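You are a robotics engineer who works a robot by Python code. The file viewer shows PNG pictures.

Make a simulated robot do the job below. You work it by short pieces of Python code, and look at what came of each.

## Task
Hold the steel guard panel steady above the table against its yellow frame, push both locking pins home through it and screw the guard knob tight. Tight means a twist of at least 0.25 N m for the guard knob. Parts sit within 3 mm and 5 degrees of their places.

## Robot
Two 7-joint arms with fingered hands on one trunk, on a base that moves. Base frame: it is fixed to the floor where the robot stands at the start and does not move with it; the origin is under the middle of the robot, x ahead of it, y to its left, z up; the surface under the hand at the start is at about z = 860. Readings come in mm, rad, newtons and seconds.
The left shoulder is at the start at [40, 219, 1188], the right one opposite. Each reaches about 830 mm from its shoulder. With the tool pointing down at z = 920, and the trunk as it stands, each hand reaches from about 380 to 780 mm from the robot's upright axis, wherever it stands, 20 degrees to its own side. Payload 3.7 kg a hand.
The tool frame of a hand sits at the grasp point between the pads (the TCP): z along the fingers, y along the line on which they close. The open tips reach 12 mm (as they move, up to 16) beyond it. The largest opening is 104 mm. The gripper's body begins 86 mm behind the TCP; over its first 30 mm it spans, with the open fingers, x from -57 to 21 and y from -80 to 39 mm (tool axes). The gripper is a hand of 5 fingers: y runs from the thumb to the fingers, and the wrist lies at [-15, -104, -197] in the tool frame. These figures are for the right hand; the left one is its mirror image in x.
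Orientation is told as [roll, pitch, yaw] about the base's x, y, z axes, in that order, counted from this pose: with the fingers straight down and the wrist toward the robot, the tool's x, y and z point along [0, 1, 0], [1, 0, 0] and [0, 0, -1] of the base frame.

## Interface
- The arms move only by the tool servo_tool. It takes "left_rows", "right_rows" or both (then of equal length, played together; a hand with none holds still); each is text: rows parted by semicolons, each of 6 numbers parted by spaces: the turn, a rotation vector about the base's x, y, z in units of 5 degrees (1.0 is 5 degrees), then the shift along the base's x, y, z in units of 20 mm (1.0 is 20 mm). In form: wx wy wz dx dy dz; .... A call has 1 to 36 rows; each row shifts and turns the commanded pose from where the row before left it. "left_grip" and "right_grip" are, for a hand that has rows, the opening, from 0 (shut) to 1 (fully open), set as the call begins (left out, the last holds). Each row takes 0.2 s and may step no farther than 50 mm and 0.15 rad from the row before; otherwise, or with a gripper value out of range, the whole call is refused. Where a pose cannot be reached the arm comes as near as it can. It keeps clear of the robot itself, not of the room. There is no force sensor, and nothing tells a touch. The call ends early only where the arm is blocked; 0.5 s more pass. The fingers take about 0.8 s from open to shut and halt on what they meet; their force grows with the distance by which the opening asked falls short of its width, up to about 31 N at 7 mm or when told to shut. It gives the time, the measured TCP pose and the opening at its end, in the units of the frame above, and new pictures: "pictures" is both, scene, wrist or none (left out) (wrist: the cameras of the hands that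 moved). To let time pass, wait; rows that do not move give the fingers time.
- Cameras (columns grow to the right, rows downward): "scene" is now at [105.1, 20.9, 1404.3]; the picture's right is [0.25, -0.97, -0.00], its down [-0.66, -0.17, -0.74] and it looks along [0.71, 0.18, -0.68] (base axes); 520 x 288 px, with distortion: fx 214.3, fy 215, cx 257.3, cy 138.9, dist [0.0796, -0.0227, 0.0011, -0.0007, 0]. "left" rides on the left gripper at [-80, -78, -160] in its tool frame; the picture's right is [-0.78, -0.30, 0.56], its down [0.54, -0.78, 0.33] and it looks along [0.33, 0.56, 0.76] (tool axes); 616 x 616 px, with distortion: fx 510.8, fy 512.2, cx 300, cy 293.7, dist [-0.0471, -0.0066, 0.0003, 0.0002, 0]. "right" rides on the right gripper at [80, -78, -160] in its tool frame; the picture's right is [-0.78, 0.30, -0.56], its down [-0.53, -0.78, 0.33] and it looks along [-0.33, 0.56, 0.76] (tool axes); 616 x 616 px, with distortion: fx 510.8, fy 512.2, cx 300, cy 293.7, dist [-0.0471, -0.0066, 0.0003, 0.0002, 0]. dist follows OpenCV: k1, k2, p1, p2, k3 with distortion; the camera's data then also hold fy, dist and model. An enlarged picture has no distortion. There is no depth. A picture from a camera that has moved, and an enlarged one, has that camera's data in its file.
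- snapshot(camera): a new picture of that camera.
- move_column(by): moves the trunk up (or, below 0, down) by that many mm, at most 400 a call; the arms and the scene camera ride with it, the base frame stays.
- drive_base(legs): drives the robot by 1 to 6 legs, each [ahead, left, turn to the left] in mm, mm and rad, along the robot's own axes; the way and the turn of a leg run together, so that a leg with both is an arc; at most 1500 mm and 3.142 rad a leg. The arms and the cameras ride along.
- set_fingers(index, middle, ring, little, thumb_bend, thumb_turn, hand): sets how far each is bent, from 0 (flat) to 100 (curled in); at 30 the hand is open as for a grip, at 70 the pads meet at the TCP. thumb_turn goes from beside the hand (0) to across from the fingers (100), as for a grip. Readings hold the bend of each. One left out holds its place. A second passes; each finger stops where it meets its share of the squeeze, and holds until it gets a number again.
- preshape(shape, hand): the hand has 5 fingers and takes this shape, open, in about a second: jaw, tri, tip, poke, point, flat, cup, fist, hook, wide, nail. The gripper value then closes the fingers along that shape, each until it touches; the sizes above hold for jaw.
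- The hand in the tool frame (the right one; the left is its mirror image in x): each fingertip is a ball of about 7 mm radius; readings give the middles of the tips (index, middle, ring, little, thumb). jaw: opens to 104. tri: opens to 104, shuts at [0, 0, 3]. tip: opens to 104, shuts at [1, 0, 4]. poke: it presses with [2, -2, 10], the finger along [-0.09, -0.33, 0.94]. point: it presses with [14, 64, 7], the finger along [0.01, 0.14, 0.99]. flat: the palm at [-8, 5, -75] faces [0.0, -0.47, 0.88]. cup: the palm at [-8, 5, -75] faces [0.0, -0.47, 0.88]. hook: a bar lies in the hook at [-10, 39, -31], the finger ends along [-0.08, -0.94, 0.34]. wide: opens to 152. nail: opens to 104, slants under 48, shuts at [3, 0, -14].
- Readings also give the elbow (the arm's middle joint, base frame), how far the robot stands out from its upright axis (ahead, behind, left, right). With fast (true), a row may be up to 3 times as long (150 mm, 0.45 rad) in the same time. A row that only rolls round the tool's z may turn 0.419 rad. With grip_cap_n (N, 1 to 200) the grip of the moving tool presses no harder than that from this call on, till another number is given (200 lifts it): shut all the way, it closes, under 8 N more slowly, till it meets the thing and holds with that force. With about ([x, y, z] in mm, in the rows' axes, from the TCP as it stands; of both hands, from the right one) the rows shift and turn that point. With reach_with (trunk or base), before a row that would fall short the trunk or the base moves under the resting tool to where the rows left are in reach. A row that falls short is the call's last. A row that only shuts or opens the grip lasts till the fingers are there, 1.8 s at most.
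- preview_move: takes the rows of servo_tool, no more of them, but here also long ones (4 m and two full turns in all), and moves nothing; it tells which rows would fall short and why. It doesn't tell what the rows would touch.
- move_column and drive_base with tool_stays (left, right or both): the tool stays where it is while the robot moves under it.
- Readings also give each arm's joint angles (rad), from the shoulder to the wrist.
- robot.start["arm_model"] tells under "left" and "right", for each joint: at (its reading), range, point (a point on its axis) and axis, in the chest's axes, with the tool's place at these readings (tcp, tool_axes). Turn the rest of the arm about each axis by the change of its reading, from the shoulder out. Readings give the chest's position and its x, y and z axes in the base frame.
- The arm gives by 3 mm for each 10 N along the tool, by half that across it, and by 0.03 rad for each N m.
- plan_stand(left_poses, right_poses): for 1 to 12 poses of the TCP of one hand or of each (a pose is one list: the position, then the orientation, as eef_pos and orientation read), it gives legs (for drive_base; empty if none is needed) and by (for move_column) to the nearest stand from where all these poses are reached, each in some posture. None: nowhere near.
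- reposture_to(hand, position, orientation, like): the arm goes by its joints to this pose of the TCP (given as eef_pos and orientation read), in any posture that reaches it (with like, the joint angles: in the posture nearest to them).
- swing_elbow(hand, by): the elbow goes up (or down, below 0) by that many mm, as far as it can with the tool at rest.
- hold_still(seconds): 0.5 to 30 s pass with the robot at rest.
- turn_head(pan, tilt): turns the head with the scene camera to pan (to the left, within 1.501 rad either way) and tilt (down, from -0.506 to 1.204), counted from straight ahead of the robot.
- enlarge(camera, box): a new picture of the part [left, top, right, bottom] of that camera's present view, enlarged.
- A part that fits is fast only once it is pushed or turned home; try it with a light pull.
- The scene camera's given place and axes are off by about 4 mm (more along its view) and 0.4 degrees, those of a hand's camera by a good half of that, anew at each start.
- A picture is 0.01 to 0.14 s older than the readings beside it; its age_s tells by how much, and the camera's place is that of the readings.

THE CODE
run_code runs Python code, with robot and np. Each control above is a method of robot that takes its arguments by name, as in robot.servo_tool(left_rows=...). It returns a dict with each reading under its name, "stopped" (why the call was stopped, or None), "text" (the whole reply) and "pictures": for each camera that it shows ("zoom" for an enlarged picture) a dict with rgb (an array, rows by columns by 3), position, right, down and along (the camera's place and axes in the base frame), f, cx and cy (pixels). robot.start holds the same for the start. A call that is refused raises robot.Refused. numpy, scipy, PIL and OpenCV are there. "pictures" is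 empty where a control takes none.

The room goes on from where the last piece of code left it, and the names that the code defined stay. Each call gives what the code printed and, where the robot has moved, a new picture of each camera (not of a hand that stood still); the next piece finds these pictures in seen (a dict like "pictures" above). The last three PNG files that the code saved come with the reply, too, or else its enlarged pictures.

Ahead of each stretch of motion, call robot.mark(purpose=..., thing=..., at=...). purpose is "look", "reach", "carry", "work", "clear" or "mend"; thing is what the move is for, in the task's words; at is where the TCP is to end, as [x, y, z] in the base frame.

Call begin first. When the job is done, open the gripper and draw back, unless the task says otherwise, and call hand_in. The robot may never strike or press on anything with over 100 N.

Request:
begin()

```text
The code runs in /workdir/runs/start0.
clock: 0.0
left_eef_pos: [481.4, 201.5, 1332.9]
left_orientation: [-0.001, 0.003, 0.003]
left_opening: 103.6
left_shape: jaw
left_bend: [30.0, 30.0, 30.0, 30.0, 30.0, 97.0]
left_fingertips: [[-5.9, 57.5, 3.2], [11.4, 59.4, 3.9], [27.5, 60.4, -0.1], [42.7, 56.7, -19.0], [-0.5, -59.1, 1.5]]
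left_joint angles: [2.176, 0.677, -1.267, 1.477, 1.51, -1.843, 0.787]
left_elbow: [251.6, 404.3, 1341.2]
right_eef_pos: [552.3, -207.3, 1280.5]
right_orientation: [0.0, 0.002, 0.0]
right_opening: 103.3
right_shape: jaw
right_bend: [30.0, 30.0, 30.0, 30.0, 30.0, 97.0]
right_fingertips: [[5.4, 58.5, 3.4], [-11.4, 59.4, 3.9], [-28.6, 58.5, -0.3], [-43.4, 56.2, -19.3], [0.4, -59.1, 2.2]]
right_joint angles: [2.203, 0.661, -1.587, 1.368, -1.578, 1.545, -2.435]
right_elbow: [252.7, -400.2, 1342.5]
trunk travel left (down, up): [-425.0, 46.0]
robot x, y, heading: [1.1, -2.4, 0.004]
stands out: [628.0, 326.0, 478.0, 465.0]
chest position: [2.5, -0.2, 1186.9]
chest axes: [[1.0, 0.0, -0.0025], [0.0, 1.0, 0.0], [0.0025, 0.0, 1.0]]
head pan, tilt: [0.25, 0.742]
at 0 s; pictures: scene, right, left
```

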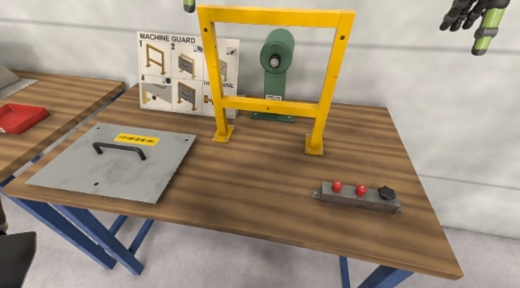

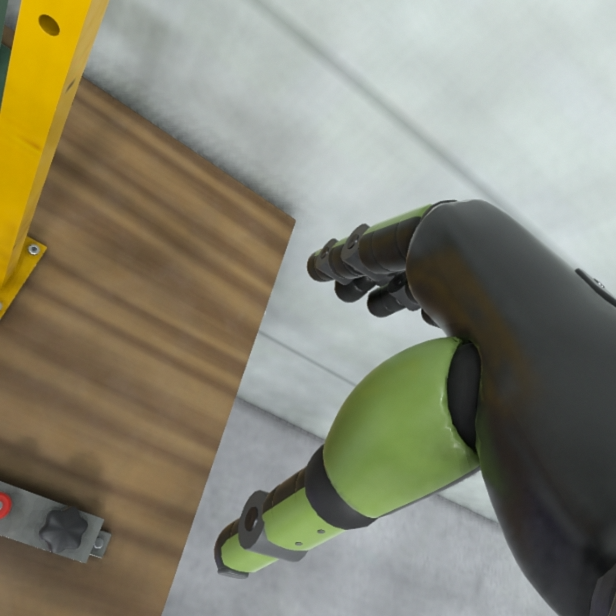

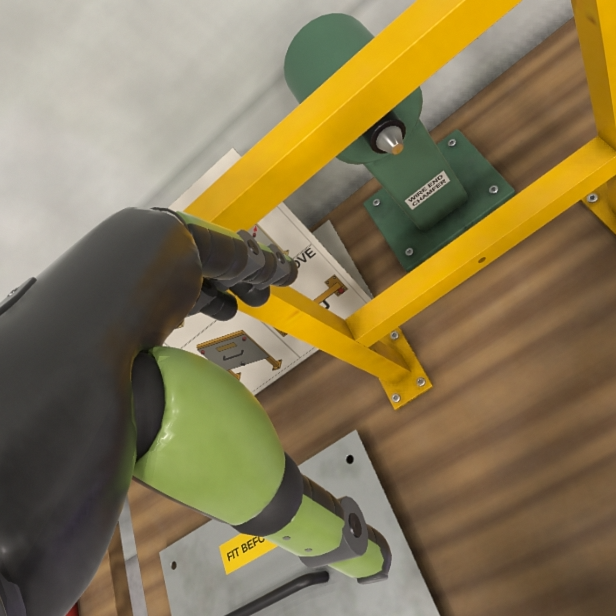

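```python
import json, pickle
from PIL import Image
print(robot.start.keys())
print(robot.start['arm_model'])
for k,v in robot.start['pictures'].items():
    print(k,{a:(b if a!='rgb' else b.shape) for a,b in v.items()})
r=robot.enlarge(camera='scene',box=[130,25,250,125]); Image.fromarray(r['pictures']['zoom']['rgb']).save('a.png')
print({a:(b if a!='rgb' else b.shape) for a,b in r['pictures']['zoom'].items()})
r=robot.enlarge(camera='scene',box=[180,0,370,165]); Image.fromarray(r['pictures']['zoom']['rgb']).save('b.png')
r=robot.enlarge(camera='scene',box=[300,165,410,225]); Image.fromarray(r['pictures']['zoom']['rgb']).save('c.png')
```

```text
dict_keys(['stopped', 'text', 'clock', 'left_eef_pos', 'left_orientation', 'left_opening', 'left_shape', 'left_bend', 'left_fingertips', 'left_joint angles', 'left_elbow', 'right_eef_pos', 'right_orientation', 'right_opening', 'right_shape', 'right_bend', 'right_fingertips', 'right_joint angles', 'right_elbow', 'trunk travel left (down, up)', 'robot x, y, heading', 'stands out', 'chest position', 'chest axes', 'head pan, tilt', 'pictures', 'arm_model'])
{'left': {'at': [2.17573, 0.67701, -1.26641, 1.47637, 1.51041, -1.84394, 0.78784], 'range': [[-1.15192, 2.96706], [-0.40143, 2.56563], [-2.56563, 2.56563], [0.03491, 2.51327], [-2.86234, 2.86234], [-2.00713, 2.00713], [-3.00197, 3.00197]], 'point': [[37.1, 150.6, 0.7], [37.1, 219.1, 0.7], [98.0, 278.7, 43.0], [246.5, 403.0, 153.6], [294.1, 353.0, 220.0], [369.5, 217.3, 344.7], [402.7, 217.3, 300.9]], 'axis': [[0.0, -1.0, 0.0], [-0.5708, 0.0, 0.8211], [-0.64, -0.6264, -0.4449], [0.6987, -0.2336, -0.6762], [-0.3786, 0.6813, -0.6265], [-0.5637, -0.7066, -0.4277], [-0.6047, 0.0004, 0.7964]], 'slides': [False, False, False, False, False, False, False], 'tcp': [474.7, 202.2, 147.9],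 'tool_axes': [[-0.0011, 1.0, -0.0013], [1.0, 0.0011, 0.0036], [0.0036, -0.0013, -1.0]]}, 'right': {'at': [2.2033, 0.66165, -1.58563, 1.36869, -1.57743, 1.54497, -2.43421], 'range': [[-1.15192, 2.96706], [-0.40143, 2.56563], [-2.56563, 2.56563], [0.03491, 2.51327], [-2.86234, 2.86234], [-2.00713, 2.00713], [-3.00197, 3.00197]], 'point': [[37.1, -150.6, 0.7], [37.1, -219.2, 0.7], [97.5, -277.6, 45.2], [248.6, -398.3, 156.2], [317.2, -352.6, 205.1], [440.8, -223.3, 292.5], [474.1, -223.3, 248.7]], 'axis': [[0.0, -1.0, 0.0], [0.5931, 0.0, -0.8051], [0.6352, -0.6145, 0.4679], [-0.5857, 0.0117, 0.8105], [0.6207, 0.6495, 0.4391], [-0.5173, 0.7602, -0.3931], [0.6049, -0.0001, -0.7963]], 'slides': [False, False, False, False, False, False, False], 'tcp': [546.0, -208.3, 95.7], 'tool_axes': [[0.0001, 1.0, 0.0], [1.0, -0.0001, 0.0039], [0.0039, 0.0, -1.0]]}}
scene {'position': array([ 105.1,   20.9, 1404.3]), 'right': array([ 2.474e-01, -9.689e-01, -6.000e-04]), 'down': array([-0.6559, -0.167 , -0.7361]), 'along': array([ 0.7131,  0.1825, -0.6769]), 'f': 214.3, 'cx': 257.3, 'cy': 138.9, 'fy': 215.0, 'dist': array([ 0.0796, -0.0227,  0.0011, -0.0007,  0.    ]), 'model': 'radial', 'age_s': 0.042, 'rgb': (288, 520, 3)}
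right {'position': array([ 474.3, -129.6, 1439.1]), 'right': array([ 0.2968, -0.7763,  0.5561]), 'down': array([-0.7769, -0.5348, -0.332 ]), 'along': array([ 0.5552, -0.3335, -0.7619]), 'f': 510.8, 'cx': 300.0, 'cy': 293.7, 'fy': 512.2, 'dist': array([-0.0471, -0.0066,  0.0003,  0.0002,  0.    ]), 'model': 'radial', 'age_s': 0.024, 'rgb': (616, 616, 3)}
left {'position': array([ 402.9,  123.6, 1493.1]), 'right': array([-0.2974, -0.7763, -0.5558]), 'down': array([-0.7768,  0.5352, -0.3319]), 'along': array([ 0.5551,  0.333 , -0.7622]), 'f': 510.8, 'cx': 300.0, 'cy': 293.7, 'fy': 512.2, 'dist': array([-0.0471, -0.0066,  0.0003,  0.0002,  0.    ]), 'model': 'radial', 'age_s': 0.05, 'rgb': (616, 616, 3)}
{'position': array([ 105.1,   20.9, 1404.3]), 'right': array([ 2.474e-01, -9.689e-01, -6.000e-04]), 'down': array([-0.6559, -0.167 , -0.7361]), 'along': array([ 0.7131,  0.1825, -0.6769]), 'f': 632.3, 'cx': 453.5, 'cy': 328.9, 'age_s': 0.042, 'rgb': (289, 520, 3)}
at 0 s; pictures: a.png, b.png, c.png
```

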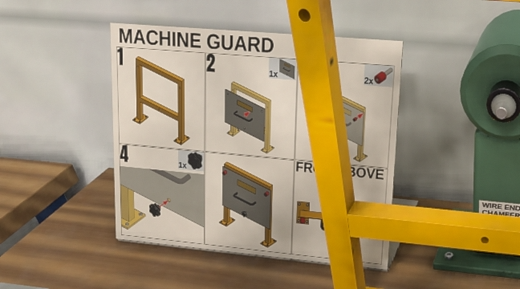

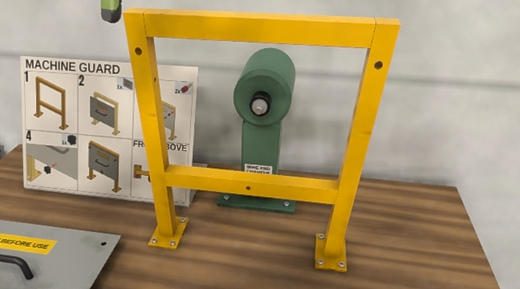

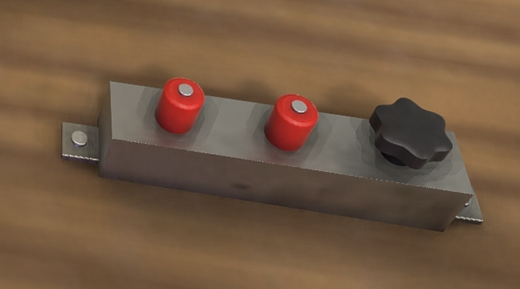

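```python
def zoom(cam,box,name=None):
    r=robot.enlarge(camera=cam,box=box); p=r['pictures']['zoom']
    if name: Image.fromarray(p['rgb']).save(name)
    return p
z1=zoom('scene',[20,115,205,210],'a.png')
z2=zoom('scene',[165,45,245,120],'b.png')
z3=zoom('left',[180,140,380,400],'c.png')
```

```text
at 0 s; pictures: a.png, b.png, c.png
```

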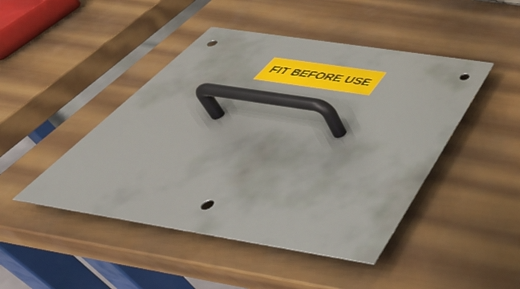

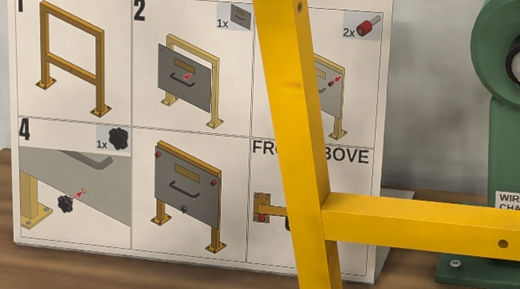

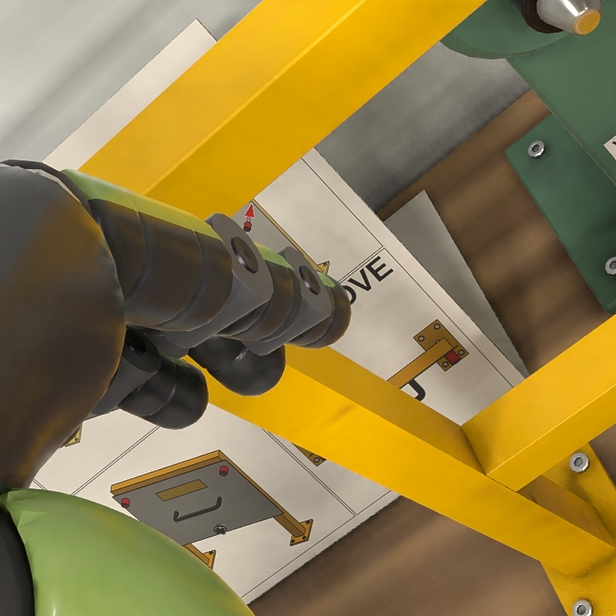

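```python
import cv2
from scipy.spatial.transform import Rotation as Rot
np.set_printoptions(precision=2,suppress=True)
def ray(p,u,v):
    if 'dist' in p and p.get('dist') is not None:
        K=np.array([[p['f'],0,p['cx']],[0,p.get('fy',p['f']),p['cy']],[0,0,1]])
        x,y=cv2.undistortPoints(np.array([[[u,v]]],float),K,np.array(p['dist']))[0,0]
    else:
        x,y=(u-p['cx'])/p['f'],(v-p['cy'])/p.get('fy',p['f'])
    d=np.array(p['right'])*x+np.array(p['down'])*y+np.array(p['along'])
    return np.array(p['position'],float),d/np.linalg.norm(d)
def proj(p,X):
    X=np.atleast_2d(np.array(X,float))-np.array(p['position'])
    c=np.stack([X@p['right'],X@p['down'],X@p['along']],1)
    K=np.array([[p['f'],0,p['cx']],[0,p.get('fy',p['f']),p['cy']],[0,0,1]])
    d=np.array(p['dist']) if p.get('dist') is not None else np.zeros(5)
    return cv2.projectPoints(c,np.zeros(3),np.zeros(3),K,d)[0][:,0]
def onz(p,u,v,z):
    o,d=ray(p,u,v); return o+d*(z-o[2])/d[2]
def onplane(p,u,v,P,n):
    o,d=ray(p,u,v); return o+d*((np.array(P)-o)@n)/(d@n)
def tri(rays):
    A=np.zeros((3,3));b=np.zeros(3)
    for o,d in rays:
        M=np.eye(3)-np.outer(d,d);A+=M;b+=M@o
    X=np.linalg.solve(A,b)
    return X,[float(np.linalg.norm(np.cross(X-o,d))) for o,d in rays]
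def zc(cam,u,v,h=None,name=None):
    if cam=='scene':
        h=h or 44; box=[u-h,v-h*288/520,u+h,v+h*288/520]; W,H=520,288
    else:
        h=h or 52; box=[u-h,v-h,u+h,v+h]; W,H=616,616
    dx=max(0,-box[0])-max(0,box[2]-W); dy=max(0,-box[1])-max(0,box[3]-H)
    box=[int(round(box[0]+dx)),int(round(box[1]+dy)),int(round(box[2]+dx)),int(round(box[3]+dy))]
    return zoom(cam,box,name)
def mont(ps,name,cols=2):
    ims=[p['rgb'] if isinstance(p,dict) else p for p in ps]
    H=max(i.shape[0] for i in ims);W=max(i.shape[1] for i in ims)
    rows=(len(ims)+cols-1)//cols
    M=np.zeros((rows*H,cols*W,3),np.uint8)
    for k,i in enumerate(ims):
        M[(k//cols)*H:(k//cols)*H+i.shape[0],(k%cols)*W:(k%cols)*W+i.shape[1]]=i
    Image.fromarray(M).save(name)
S0=robot.start['pictures']
s1=zc('scene',207,28); s2=zc('scene',342,35); s3=zc('scene',268,108); s4=zc('scene',222,135); s5=zc('scene',314,146); s6=zc('scene',130,165)
mont([s1,s2,s3,s4,s5,s6],'a.png')
l1=zc('left',481,260); l2=zc('left',410,375); l3=zc('left',350,459); r1=zc('right',52,52)
mont([l1,l2,l3,r1],'b.png')
```

```text
at 0 s; pictures: a.png, b.png
```

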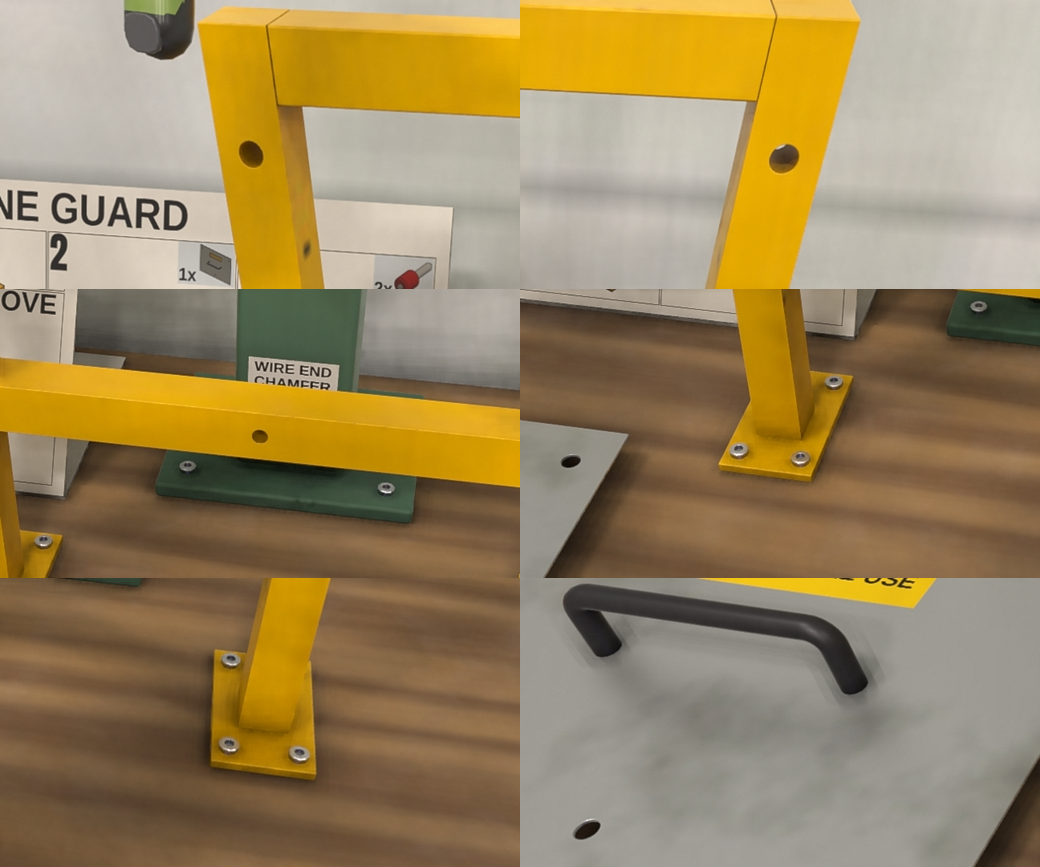

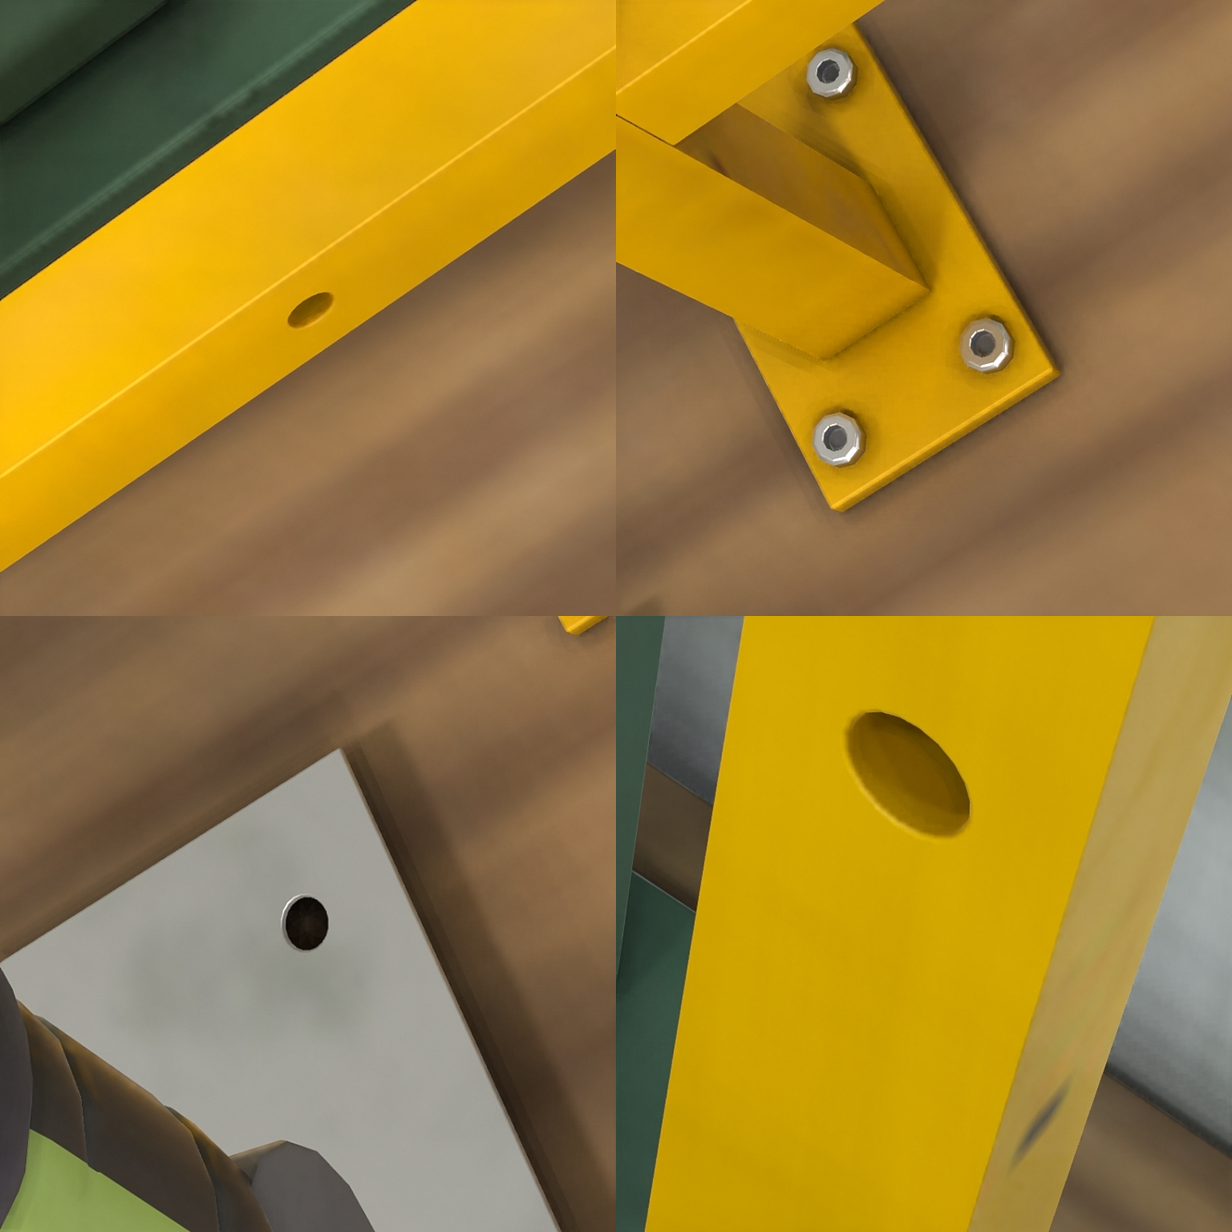

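```python
print('knob hole',tri([ray(s3,260,436.5-289),ray(l1,310,310)]))
print('R hole',tri([ray(s2,784-520,158.5),ray(r1,908-616,774-616)]))
print('foot screw FL',tri([ray(s4,738.5-520,450-289),ray(l2,836-616,438)]))
print('foot screw FR',tri([ray(s4,800.5-520,458-289),ray(l2,984-616,344)]))
print('foot screw BR',tri([ray(s4,833.5-520,381-289),ray(l2,829-616,72)]))
print('panel hole R',tri([ray(s4,570.5-520,461-289),ray(l3,305,922.5-616)]))
print('panel corner',tri([ray(s4,628-520,433.5-289),ray(l3,342,748-616)]))
l4=zc('left',190,560);l5=zc('left',280,590); r2=zc('right',62,530); r3=zc('right',30,260)
mont([l4,l5,r2,r3],'b.png')
s7=zc('scene',337,188); s8=zc('scene',385,196); s9=zc('scene',100,135); s10=zc('scene',50,180);s11=zc('scene',150,190);s12=zc('scene',120,152)
mont([s7,s8,s9,s10,s11,s12],'a.png')
```

```text
knob hole (array([ 658.1 ,  130.73, 1015.48]), [3.0059488363132587, 3.00594883631328])
R hole (array([ 678.42,  -41.43, 1227.67]), [2.937709797631178, 2.937709797630969])
foot screw FL (array([629.66, 316.72, 875.42]), [3.04077425092786, 3.040774250927865])
foot screw FR (array([631.89, 277.17, 875.62]), [3.1550353696999798, 3.155035369700042])
foot screw BR (array([706.04, 281.68, 876.56]), [2.913035608362155, 2.913035608362092])
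panel hole R (array([582.51, 401.97, 889.32]), [2.9475419701304646, 2.9475419701303545])
panel corner (array([612.09, 378.5 , 890.7 ]), [2.567267703792586, 2.567267703792518])
at 0 s; pictures: b.png, a.png
```

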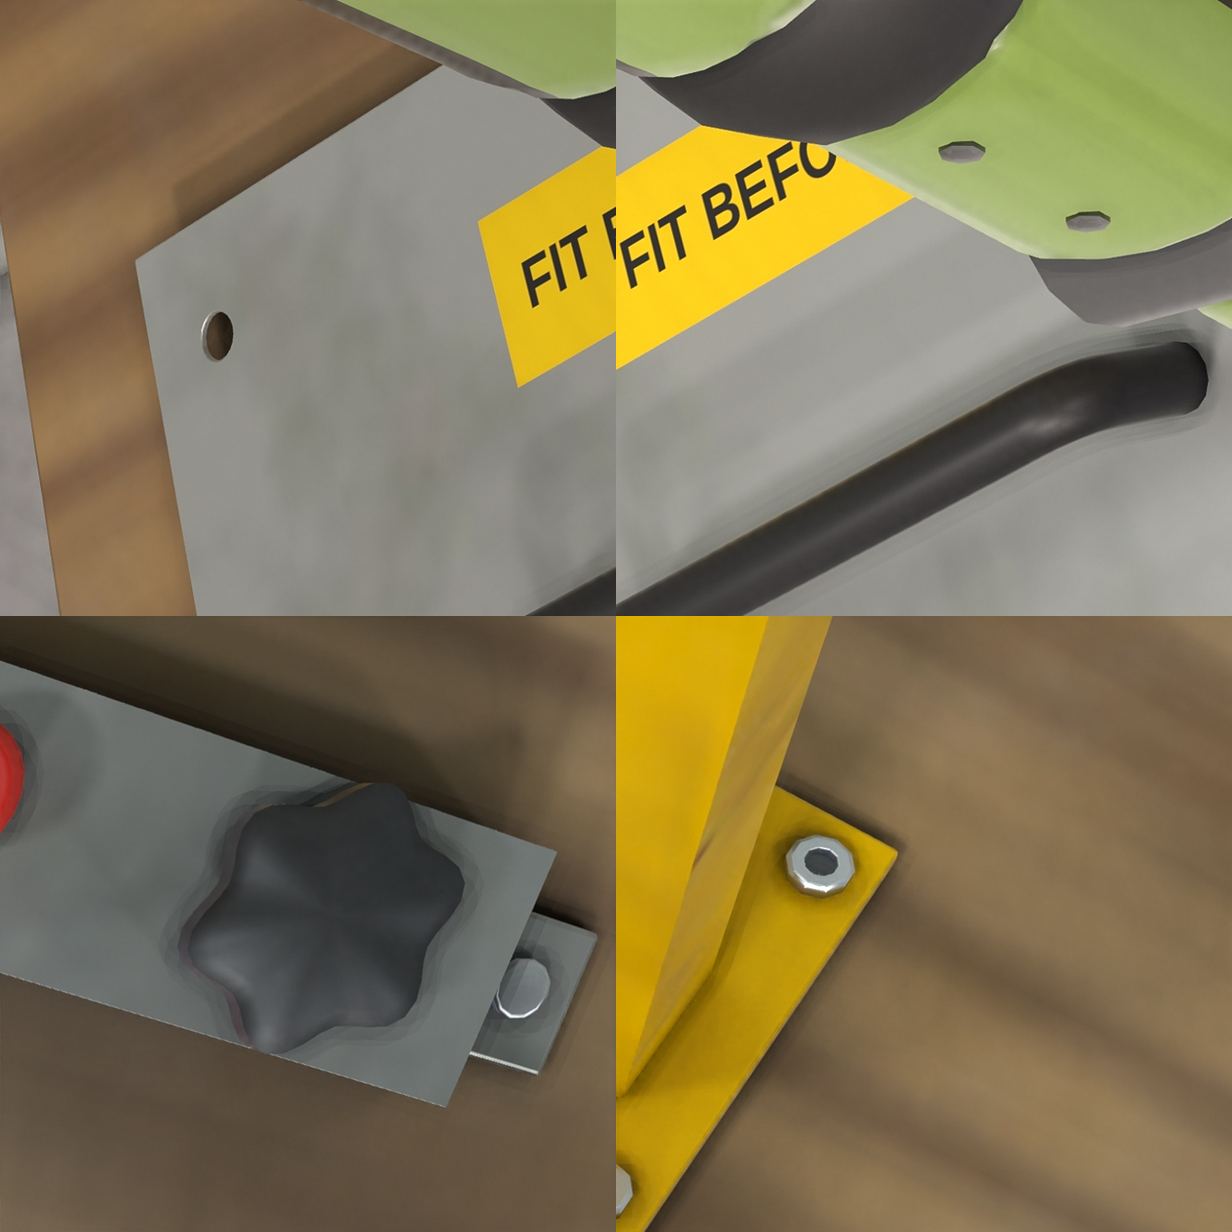

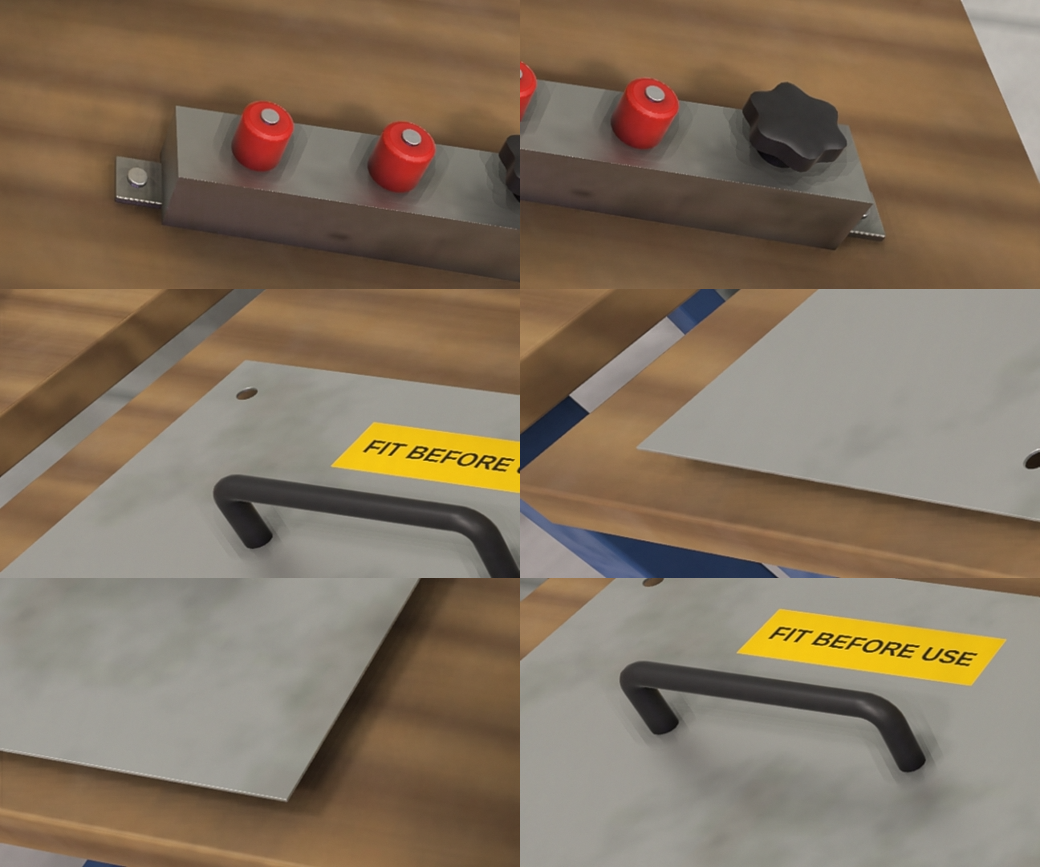

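```python
print('panel hole L',tri([ray(s9,247,393.5-289),ray(l4,217,336)]))
print('panel corner TL',tri([ray(s9,245,360-289),ray(l4,135,261)]))
print('label TL',tri([ray(s9,373,422-289),ray(l4,478,221)]))
print('label BL',tri([ray(s9,331,466-289),ray(l4,518,388)]))
print('knob top',tri([ray(s8,797-520,120),ray(r2,328,918-616)]))
print('holder corner BR',tri([ray(s8,850-520,127),ray(r2,556,851-616)]))
print('holder corner FR',tri([ray(s8,872-520,205),ray(r2,447,1107-616)]))
print('tab corner FR',tri([ray(s8,885-520,236),ray(r2,538,1072-616)]))
for z in (880,890):
  print(z)
  for n,(p,u,v) in dict(TL=(s9,245,360-289),TR=(s4,108,144.5),BL=(s10,637-520,448-289),BR=(s11,287,799-578),hL=(s9,247,104.5),hR=(s4,50.5,172),hK=(s6,587-520,829-578),legL=(s12,663-520,724-578),legR=(s12,911-520,761-578)).items():
    print(n,onz(p,u,v,z))
for n,(p,u,v) in dict(p1=(s7,270.5,116),p2=(s7,411.5,136.5)).items():
    print(n,onz(p,u,v,930),onz(p,u,v,940))
print(onplane(s1,251,154,[678,0,0],np.array([1,0,0.])),onplane(s1,251,154,[658,0,0],np.array([1,0,0.])))
```

```text
panel hole L (array([562.75, 737.04, 888.09]), [2.7878531166326335, 2.787853116632662])
panel corner TL (array([590.3 , 763.43, 887.81]), [2.661166613500119, 2.661166613500151])
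label TL (array([558.47, 643.02, 888.57]), [2.544239919342894, 2.5442399193429956])
label BL (array([519.11, 639.74, 889.23]), [3.0033370505641344, 3.003337050563972])
knob top (array([ 496.53, -221.93,  927.38]), [3.023616679623207, 3.02361667962315])
holder corner BR (array([ 518.59, -255.77,  903.17]), [2.2636833520456876, 2.2636833520457316])
holder corner FR (array([ 479.46, -258.21,  902.22]), [2.9036597418838337, 2.903659741883858])
tab corner FR (array([ 489.18, -278.53,  868.85]), [2.5335455173661416, 2.5335455173661345])
880
TL [597.18 770.46 880.  ]
TR [622.95 383.14 880.  ]
BL [318.93 752.29 880.  ]
BR [344.39 364.99 880.  ]
hL [569.54 743.96 880.  ]
hR [591.43 405.57 880.  ]
hK [361.46 561.35 880.  ]
legL [467.02 644.83 880.  ]
legR [476.8  494.83 880.  ]
890
TL [587.79 756.16 890.  ]
TR [613.08 376.24 890.  ]
BL [314.85 738.34 890.  ]
BR [339.83 358.42 890.  ]
hL [560.69 730.17 890.  ]
hR [582.15 398.24 890.  ]
hK [356.57 551.04 890.  ]
legL [460.12 632.93 890.  ]
legR [469.71 485.79 890.  ]
p1 [ 490.75 -101.01  930.  ] [482.62 -98.44 940.  ]
p2 [ 494.71 -160.32  930.  ] [ 486.5 -156.5  940. ]
[ 678.    309.59 1222.22] [ 658.    299.52 1228.58]
at 0 s; pictures: none, as the robot has not moved
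```

```python
h1=zoom('right',[290,170,470,350]); h2=zoom('right',[190,390,400,600]); h3=zc('scene',478,30,50); h4=zc('left',300,300,100)
mont([h1,h2,h3,h4],'a.png')
def Rtool(o):
    R0=np.array([[0,1,0],[1,0,0],[0,0,-1]],float).T
    return Rot.from_euler('xyz',o).as_matrix()@R0
st=robot.start
RR=Rtool(st['right_orientation']); PR=np.array(st['right_eef_pos'])
for t in st['right_fingertips']:
    X=PR+RR@np.array(t); print(t,proj(h1,X),proj(h2,X),proj(h3,X))
```

```text
[5.4, 58.5, 3.4] [[ 84.24 317.99]] [[ 365.04 -363.3 ]] [[147.98 129.01]]
[-11.4, 59.4, 3.9] [[181.12 384.73]] [[ 446.54 -307.16]] [[199.74 133.42]]
[-28.6, 58.5, -0.3] [[295.17 448.6 ]] [[ 542.47 -253.44]] [[264.05 125.11]]
[-43.4, 56.2, -19.3] [[475.67 476.21]] [[ 694.29 -230.21]] [[354.26  69.1 ]]
[0.4, -59.1, 2.2] [[-225.55 1297.61]] [[104.46 460.71]] [[318.79 252.51]]
at 0 s; pictures: a.png
```

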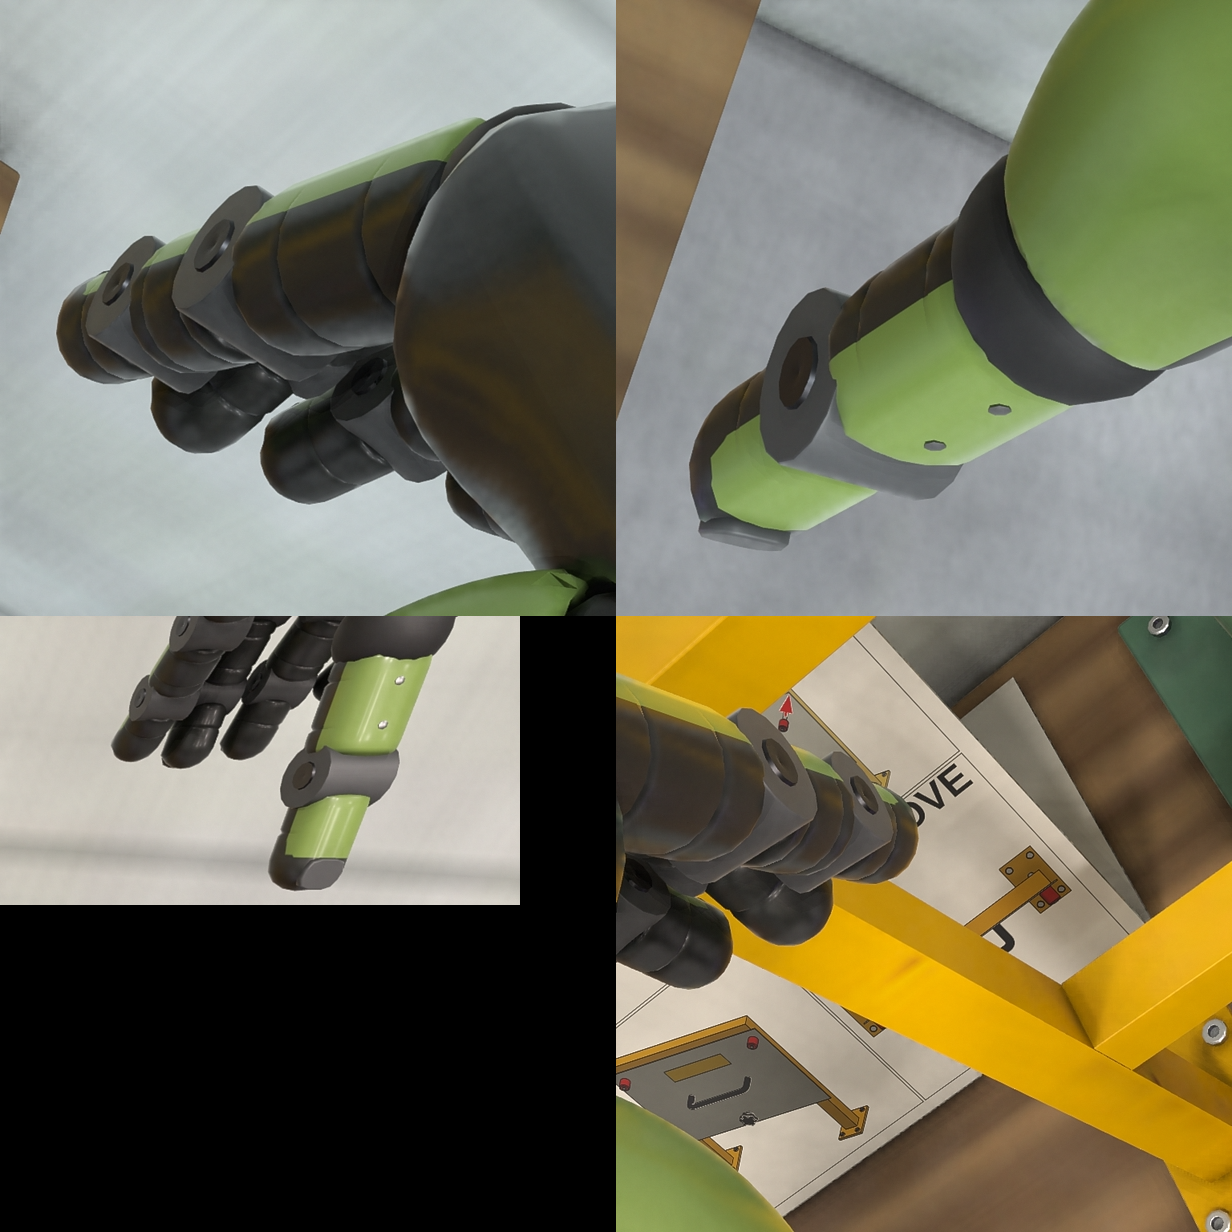

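```python
def totool(X): return RR.T@(X-PR)
for n,(p,a,x) in dict(DIP=(h1,(117,284),16),PIP=(h1,(213,245),21),IP=(h2,(182,372),12)).items():
    for xx in (x-4,x,x+4):
        print(n,totool(onplane(p,*a,PR+RR[:,0]*xx,RR[:,0])))
for n,(p,a,b) in dict(DIP=(h1,(117,284),(137+14,85+3)),PIP=(h1,(213,245),(181+14,14+3)),IP=(h2,(182,372),(304+19,160+2))).items():
    X,e=tri([ray(p,*a),ray(h3,*b)]);print(n,totool(X),e)
# handle: legs on panel z=889
A=onz(s12,663-520,724-578,889);B=onz(s12,911-520,761-578,889)
ex=(B-A)/np.linalg.norm(B-A); n=np.cross(ex,[0,0,1])
print(A,B,np.linalg.norm(B-A))
print('bar mid',onplane(s12,760-520,690-578,A,n), onplane(s12,760-520,677-578,A,n),onplane(s12,760-520,703-578,A,n))
print('left cam', onplane(l5,850-616,498,A,n))
hb=zc('scene',120,150,30,'a.png')
```

```text
DIP [ 12.    48.6  -16.66]
DIP [ 16.    40.87 -25.29]
DIP [ 20.    33.15 -33.93]
PIP [ 17.    34.55 -45.23]
PIP [ 21.    27.11 -52.69]
PIP [ 25.    19.68 -60.15]
IP [  8.   -52.44 -23.14]
IP [ 12.   -53.92 -30.9 ]
IP [ 16.   -55.41 -38.67]
DIP [ 10.72  54.77 -10.33] [1.711351245369981, 1.7113512453700133]
PIP [ 12.3   46.65 -33.52] [1.6136123662855502, 1.6136123662856456]
IP [  7.21 -51.3  -19.14] [1.215794368821004, 1.2157943688210746]
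[460.81 634.12 889.  ] [470.41 486.69 889.  ] 147.74055526874585
bar mid [465.88 556.3  929.04] [466.2  551.43 939.22] [465.55 561.27 918.64]
left cam [466.63 544.73 941.23]
at 0 s; pictures: a.png
```

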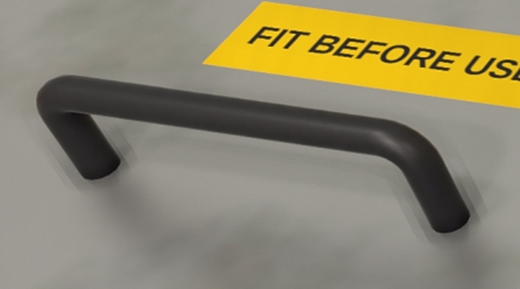

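```python
from scipy.optimize import least_squares
AM=robot.start['arm_model']
def fk(hand,q,chestP=np.zeros(3),chestR=np.eye(3)):
    m=AM[hand]; R=np.eye(3); t=np.zeros(3); pts=[]
    for i in range(7):
        a=np.array(m['axis'][i]);a=a/np.linalg.norm(a);p=np.array(m['point'][i])
        pts.append(chestP+chestR@(R@p+t))
        Ri=Rot.from_rotvec(a*(q[i]-m['at'][i])).as_matrix()
        t=t+R@(p-Ri@p); R=R@Ri
    return chestP+chestR@(R@np.array(m['tcp'])+t), chestR@R@np.array(m['tool_axes']).T, pts
def ik(hand,P,R,q0,chestP,chestR=np.eye(3),w=0.02,wm=0.05):
    rg=np.array(AM[hand]['range']); mid=rg.mean(1); hw=(rg[:,1]-rg[:,0])/2
    def f(q):
        p,r,_=fk(hand,q,chestP,chestR)
        return np.r_[(p-P)/10,Rot.from_matrix(r@R.T).as_rotvec()*20,w*(q-q0),wm*((q-mid)/hw)**3]
    s=least_squares(f,np.clip(q0,rg[:,0]+1e-3,rg[:,1]-1e-3),bounds=(rg[:,0],rg[:,1]))
    return s.x,np.linalg.norm(s.fun[:6])
Rz=lambda d:Rot.from_euler('z',d,degrees=True).as_matrix()
Ry=lambda d:Rot.from_euler('y',d,degrees=True).as_matrix()
Rx=lambda d:Rot.from_euler('x',d,degrees=True).as_matrix()
R0=Rtool([0,0,0])
def Rfwd(roll=0,yaw=3.5,pitch=-90): return Rz(yaw)@Rx(roll)@Ry(pitch)@R0
def eul(R): 
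    return Rot.from_matrix(R@R0.T).as_euler('xyz')
import warnings; warnings.filterwarnings('ignore')
def chain(hand,poses,C,q=None,verbose=True):
    q=np.array(AM[hand]['at']) if q is None else q
    P0,Rq,_=fk(hand,q,C)
    for name,P,R in poses:
        P=np.array(P,float);rv=Rot.from_matrix(R@Rq.T).as_rotvec()
        for s in np.linspace(0,1,7)[1:]:
            q,e=ik(hand,P0+(P-P0)*s,Rot.from_rotvec(rv*s).as_matrix()@Rq,q,C)
        P0,Rq=P,R
        pts=fk(hand,q,C)[2]
        if verbose: print(f'{name:10s} err {e:.2f}',q,'elbow',pts[3].round(),'wrist',pts[5].round())
    return q
for C in ([2.5,150,1187],[2.5,150,1230]):
    C=np.array(C,float);print(C)
    chain('left',[('pick',[466,560,926],Rz(3.7)@R0),('lift',[466,500,1100],Rz(3.7)@Ry(-30)@R0),('final',[621,128,1119],Rfwd())],C)
    chain('right',[('pin1',[490,-100,920],Rz(3.5)@R0),('holeR',[640,-37,1228],Rfwd(0)),('pin2',[494,-160,920],Rz(3.5)@R0),('holeL',[620,295,1228],Rfwd(-70)),('knob',[497,-222,920],Rz(3.5)@R0)]+[('k%d'%r,[630,130,1015],Rfwd(r)) for r in (-30,-60,-120,-180,-240,-300)],C)
```

```text
[   2.5  150.  1187. ]
pick       err 0.00 [ 1.15  1.45 -1.33  1.92  1.06 -0.89  0.71] elbow [  94.  682. 1169.] wrist [ 361.  568. 1123.]
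lift       err 0.00 [ 1.02  1.61 -0.91  2.35  0.67 -0.92  1.14] elbow [  49.  687. 1197.] wrist [ 276.  503. 1219.]
final      err 0.00 [ 0.82  0.1  -1.13  1.45 -1.42 -1.14  1.68] elbow [279. 384. 979.] wrist [ 423.  131. 1014.]
pin1       err 0.00 [ 1.4   1.1  -1.61  2.02 -2.28  1.06 -2.08] elbow [ 199. -343. 1160.] wrist [ 387. -121. 1117.]
holeR      err 3.59 [ 0.59  0.3  -0.14  1.77 -2.86  0.11 -3.  ] elbow [ 226. -160.  947.] wrist [ 450. -109. 1130.]
pin2       err 0.00 [ 1.06  1.21 -1.19  1.95 -2.21  1.05 -2.36] elbow [ 157. -359. 1130.] wrist [ 391. -181. 1117.]
holeL      err 4.56 [ 2.46 -0.4  -2.55  1.51 -2.86  0.88 -1.57] elbow [ 233.   65. 1402.] wrist [ 403.  230. 1228.]
knob       err 0.00 [ 1.35  1.32 -1.55  1.84 -2.04  0.85 -2.51] elbow [ 135. -372. 1168.] wrist [ 394. -243. 1117.]
k-30       err 10.78 [ 0.72  0.48 -0.83  1.43 -2.86 -0.26 -3.  ] elbow [ 240. -204.  982.] wrist [486. -45. 997.]
k-60       err 10.50 [ 1.25  0.65 -1.41  1.6  -2.86  0.14 -3.  ] elbow [ 292. -246. 1109.] wrist [ 481.  -23. 1096.]
k-120      err 4.91 [ 2.03  0.2  -2.4   1.7  -2.86  0.54 -3.  ] elbow [ 327. -119. 1313.] wrist [ 443.   79. 1130.]
k-180      err 13.92 [ 2.15 -0.06 -2.57  1.84 -2.86  0.79 -3.  ] elbow [ 313.  -38. 1347.] wrist [ 388.  114. 1108.]
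k-240      err 29.77 [ 2.93 -0.4  -2.57  2.26 -2.86  0.28 -3.  ] elbow [ 117.   65. 1465.] wrist [ 268.  118. 1220.]
k-300      err 46.64 [ 2.97 -0.4  -2.57  2.3  -2.86  0.2  -3.  ] elbow [ 105.   65. 1468.] wrist [ 260.  111. 1223.]
[   2.5  150.  1230. ]
pick       err 0.00 [ 1.03  1.42 -1.33  1.88  0.96 -0.79  0.77] elbow [ 100.  680. 1200.] wrist [ 361.  568. 1123.]
lift       err 0.00 [ 0.86  1.62 -0.93  2.35  0.45 -0.85  1.29] elbow [  49.  687. 1239.] wrist [ 276.  503. 1219.]
final      err 0.00 [ 0.77  0.09 -1.15  1.35 -1.52 -1.17  1.8 ] elbow [ 267.  379. 1009.] wrist [ 423.  131. 1014.]
pin1       err 0.00 [ 1.28  1.08 -1.6   1.98 -2.39  1.   -2.04] elbow [ 201. -339. 1182.] wrist [ 387. -121. 1117.]
holeR      err 3.76 [ 0.51  0.3  -0.15  1.73 -2.86 -0.01 -3.  ] elbow [ 206. -160.  976.] wrist [ 451. -110. 1129.]
pin2       err 0.00 [ 0.92  1.17 -1.16  1.91 -2.31  0.97 -2.34] elbow [ 156. -354. 1153.] wrist [ 391. -181. 1117.]
holeL      err 5.10 [ 2.37 -0.4  -2.53  1.52 -2.86  0.95 -1.62] elbow [ 251.   65. 1426.] wrist [ 401.  233. 1237.]
knob       err 0.00 [ 1.25  1.29 -1.56  1.8  -2.14  0.75 -2.45] elbow [ 141. -369. 1198.] wrist [ 394. -243. 1117.]
k-30       err 11.32 [ 0.69  0.44 -0.85  1.28 -2.86 -0.43 -3.  ] elbow [ 238. -190. 1014.] wrist [493. -47. 990.]
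k-60       err 11.56 [ 1.21  0.63 -1.44  1.51 -2.86  0.05 -3.  ] elbow [ 291. -239. 1138.] wrist [ 491.  -27. 1104.]
k-120      err 5.84 [ 1.94  0.16 -2.41  1.64 -2.86  0.57 -3.  ] elbow [ 339. -105. 1332.] wrist [ 446.   88. 1139.]
k-180      err 14.25 [ 2.04 -0.07 -2.57  1.79 -2.86  0.84 -3.  ] elbow [ 329.  -36. 1358.] wrist [ 390.  119. 1116.]
k-240      err 30.96 [ 2.84 -0.4  -2.57  2.26 -2.86  0.33 -3.  ] elbow [ 140.   65. 1501.] wrist [ 271.  118. 1244.]
k-300      err 47.39 [ 2.97 -0.4  -2.57  2.32 -2.86  0.17 -3.  ] elbow [ 105.   65. 1511.] wrist [ 257.  108. 1264.]
at 0 s; pictures: none, as the robot has not moved
```

```python
qm=np.array([1.4,1.1,-1.61,2.02,0.86,-1.06,1.06])
for C in ([2.5,150,1187],[2.5,100,1187],[-40,150,1187]):
    C=np.array(C,float);print(C)
    chain('right',[('pin1',[490,-100,920],Rz(3.5)@R0),('holeR',[640,-37,1228],Rfwd(0)),('holeR',[640,-37,1228],Rfwd(-45)),('holeR',[640,-37,1228],Rfwd(-90)),('pin2',[494,-160,920],Rz(3.5)@R0),('holeL',[620,295,1228],Rfwd(-70)),('holeL',[620,295,1228],Rfwd(-90)),('holeL',[620,295,1228],Rfwd(-135)),('knob',[497,-222,920],Rz(3.5)@R0)]+[('k%d'%r,[630,130,1015],Rfwd(r)) for r in (-30,-60,-120,-180,-210,-240,-300)],C,qm)
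```

```text
[   2.5  150.  1187. ]
pin1       err 0.00 [ 1.11  1.08 -1.26  2.02  0.83 -1.17  0.95] elbow [ 191. -340. 1120.] wrist [ 387. -121. 1117.]
holeR      err 0.00 [ 0.75  0.58 -0.63  1.81 -1.09 -0.6   1.66] elbow [ 238. -233. 1001.] wrist [ 444.  -64. 1124.]
holeR      err 0.00 [ 0.92  0.84 -0.75  1.78 -0.87 -0.15  1.12] elbow [ 225. -297. 1066.] wrist [ 448. -133. 1165.]
holeR      err 0.00 [ 1.89  1.02 -1.82  1.75 -0.62 -0.    0.79] elbow [ 215. -329. 1241.] wrist [ 450. -153. 1243.]
pin2       err 0.00 [ 1.06  1.21 -1.2   1.95  0.93 -1.04  0.78] elbow [ 157. -359. 1131.] wrist [ 391. -181. 1117.]
holeL      err 0.00 [ 1.44  0.15 -1.35  1.56 -0.22 -0.68  0.22] elbow [ 354.  -98. 1151.] wrist [ 429.  180. 1206.]
holeL      err 0.00 [ 1.54  0.16 -1.36  1.54  0.22 -0.7  -0.32] elbow [ 356.  -99. 1184.] wrist [ 430.  179. 1243.]
holeL      err 0.00 [ 1.78  0.03 -1.43  1.36  0.85 -1.01 -1.23] elbow [ 350.  -58. 1256.] wrist [ 427.  220. 1312.]
knob       err 0.00 [ 1.06  1.31 -1.21  1.84  1.07 -0.92  0.59] elbow [ 131. -371. 1146.] wrist [ 394. -243. 1117.]
k-30       err 0.00 [ 0.79  0.4  -1.25  1.42 -1.65 -0.84  1.78] elbow [ 258. -174.  981.] wrist [437.  53. 932.]
k-60       err 0.00 [ 0.85  0.52 -1.24  1.57 -1.48 -0.49  1.26] elbow [ 259. -210. 1006.] wrist [439.  20. 976.]
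k-120      err 0.00 [ 1.3   0.58 -1.57  1.73  0.18 -0.56 -0.74] elbow [ 307. -225. 1115.] wrist [ 438.   35. 1080.]
k-180      err 0.00 [ 1.41  0.31 -1.58  1.63  0.5  -1.3  -1.71] elbow [ 344. -146. 1138.] wrist [ 432.  133. 1119.]
k-210      err 0.00 [ 1.53  0.13 -1.81  1.51  0.53 -1.53 -1.93] elbow [ 356.  -92. 1170.] wrist [ 429.  183. 1098.]
k-240      err 0.00 [ 1.52 -0.01 -1.96  1.36  0.45 -1.74 -2.23] elbow [ 356.  -46. 1166.] wrist [ 427.  216. 1054.]
k-300      err 0.00 [ 1.39 -0.1  -2.2   1.18 -0.04 -1.95 -3.  ] elbow [ 347.  -23. 1122.] wrist [428. 201. 950.]
[   2.5  100.  1187. ]
pin1       err 0.00 [ 1.18  0.95 -1.34  2.04  0.77 -1.25  1.08] elbow [ 226. -367. 1117.] wrist [ 387. -121. 1117.]
holeR      err 0.00 [ 0.86  0.53 -0.8   1.79 -1.07 -0.75  1.64] elbow [ 262. -267. 1015.] wrist [ 444.  -64. 1124.]
holeR      err 0.00 [ 1.05  0.79 -0.93  1.81 -0.78 -0.31  1.04] elbow [ 250. -332. 1081.] wrist [ 448. -133. 1165.]
holeR      err 0.00 [ 1.86  0.92 -1.78  1.78  0.08 -0.14  0.09] elbow [ 240. -359. 1243.] wrist [ 450. -153. 1243.]
pin2       err 0.00 [ 1.07  1.09 -1.21  2.    0.84 -1.16  0.91] elbow [ 186. -392. 1117.] wrist [ 391. -181. 1117.]
holeL      err 0.00 [ 1.5   0.01 -1.42  1.4  -0.26 -0.7   0.31] elbow [ 356. -102. 1168.] wrist [ 429.  180. 1206.]
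holeL      err 0.00 [ 1.59  0.01 -1.42  1.39  0.18 -0.69 -0.24] elbow [ 357. -102. 1199.] wrist [ 430.  179. 1243.]
holeL      err 0.00 [ 1.81 -0.14 -1.46  1.18  0.87 -0.97 -1.23] elbow [ 342.  -57. 1263.] wrist [ 427.  220. 1312.]
knob       err 0.00 [ 1.12  1.23 -1.27  1.93  0.96 -1.    0.76] elbow [ 154. -412. 1139.] wrist [ 394. -243. 1117.]
k-30       err 0.00 [ 0.83  0.27 -1.31  1.34 -1.59 -0.89  1.71] elbow [ 274. -185.  983.] wrist [437.  53. 932.]
k-60       err 0.00 [ 0.86  0.38 -1.25  1.5  -1.39 -0.51  1.13] elbow [ 273. -221.  997.] wrist [439.  20. 976.]
k-120      err 0.00 [ 1.26  0.43 -1.51  1.66  0.18 -0.64 -0.79] elbow [ 322. -234. 1099.] wrist [ 438.   35. 1080.]
k-180      err 0.00 [ 1.42  0.16 -1.6   1.51  0.5  -1.32 -1.69] elbow [ 352. -149. 1139.] wrist [ 432.  133. 1119.]
k-210      err 0.00 [ 1.5  -0.02 -1.78  1.35  0.53 -1.55 -1.96] elbow [ 355.  -94. 1161.] wrist [ 429.  183. 1098.]
k-240      err 0.00 [ 1.45 -0.15 -1.88  1.18  0.39 -1.75 -2.32] elbow [ 347.  -52. 1144.] wrist [ 427.  216. 1054.]
k-300      err 0.00 [ 1.38 -0.27 -2.25  0.98  0.07 -1.9  -3.  ] elbow [ 333.  -20. 1118.] wrist [428. 201. 950.]
[ -40.  150. 1187.]
pin1       err 0.00 [ 1.15  0.99 -1.26  1.85  0.87 -1.14  0.87] elbow [ 174. -323. 1116.] wrist [ 387. -121. 1117.]
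holeR      err 0.00 [ 0.83  0.5  -0.62  1.61 -1.22 -0.52  1.79] elbow [ 218. -210. 1007.] wrist [ 444.  -64. 1124.]
holeR      err 0.00 [ 0.93  0.68 -0.65  1.59 -1.08 -0.    1.23] elbow [ 210. -261. 1050.] wrist [ 448. -133. 1165.]
holeR      err 0.00 [ 1.52  0.91 -1.32  1.55 -1.28  0.22  1.25] elbow [ 207. -308. 1183.] wrist [ 450. -153. 1243.]
pin2       err 0.00 [ 0.52  0.24  0.15  1.78 -2.85  1.69  3.  ] elbow [ 166. -148.  931.] wrist [ 391. -181. 1117.]
holeL      err 0.00 [ 0.89 -0.4  -0.35  1.36 -2.86  0.55  1.68] elbow [ 235.   61. 1022.] wrist [ 429.  180. 1206.]
holeL      err 0.00 [ 1.23 -0.04 -0.87  1.35 -2.8   0.67  2.12] elbow [ 300.  -40. 1096.] wrist [ 430.  179. 1243.]
holeL      err 0.00 [ 1.85 -0.02 -1.56  1.16 -2.14  0.83  1.83] elbow [ 302.  -43. 1275.] wrist [ 427.  220. 1312.]
knob       err 0.00 [ 0.52  0.44  0.15  1.67 -2.65  1.6   3.  ] elbow [ 155. -208.  950.] wrist [ 394. -243. 1117.]
k-30       err 0.00 [ 0.45 -0.18 -0.16  1.22 -0.49  0.47 -0.15] elbow [151. -10. 916.] wrist [437.  53. 932.]
k-60       err 0.00 [ 0.63  0.25 -0.7   1.37  0.33  0.15 -0.89] elbow [ 192. -136.  946.] wrist [439.  20. 976.]
k-120      err 0.00 [ 1.13  0.48 -1.27  1.54  0.44 -0.5  -1.22] elbow [ 262. -199. 1069.] wrist [ 438.   35. 1080.]
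k-180      err 0.00 [ 1.4   0.26 -1.55  1.44  0.52 -1.19 -1.81] elbow [ 304. -131. 1136.] wrist [ 432.  133. 1119.]
k-210      err 0.00 [ 1.47  0.1  -1.73  1.31  0.49 -1.43 -2.06] elbow [ 313.  -80. 1154.] wrist [ 429.  183. 1098.]
k-240      err 0.00 [ 1.44 -0.04 -1.86  1.16  0.34 -1.62 -2.37] elbow [ 310.  -38. 1143.] wrist [ 427.  216. 1054.]
k-300      err 0.00 [ 1.36 -0.15 -2.2   0.94 -0.04 -1.78 -3.  ] elbow [ 300.   -7. 1112.] wrist [428. 201. 950.]
at 0 s; pictures: none, as the robot has not moved
```

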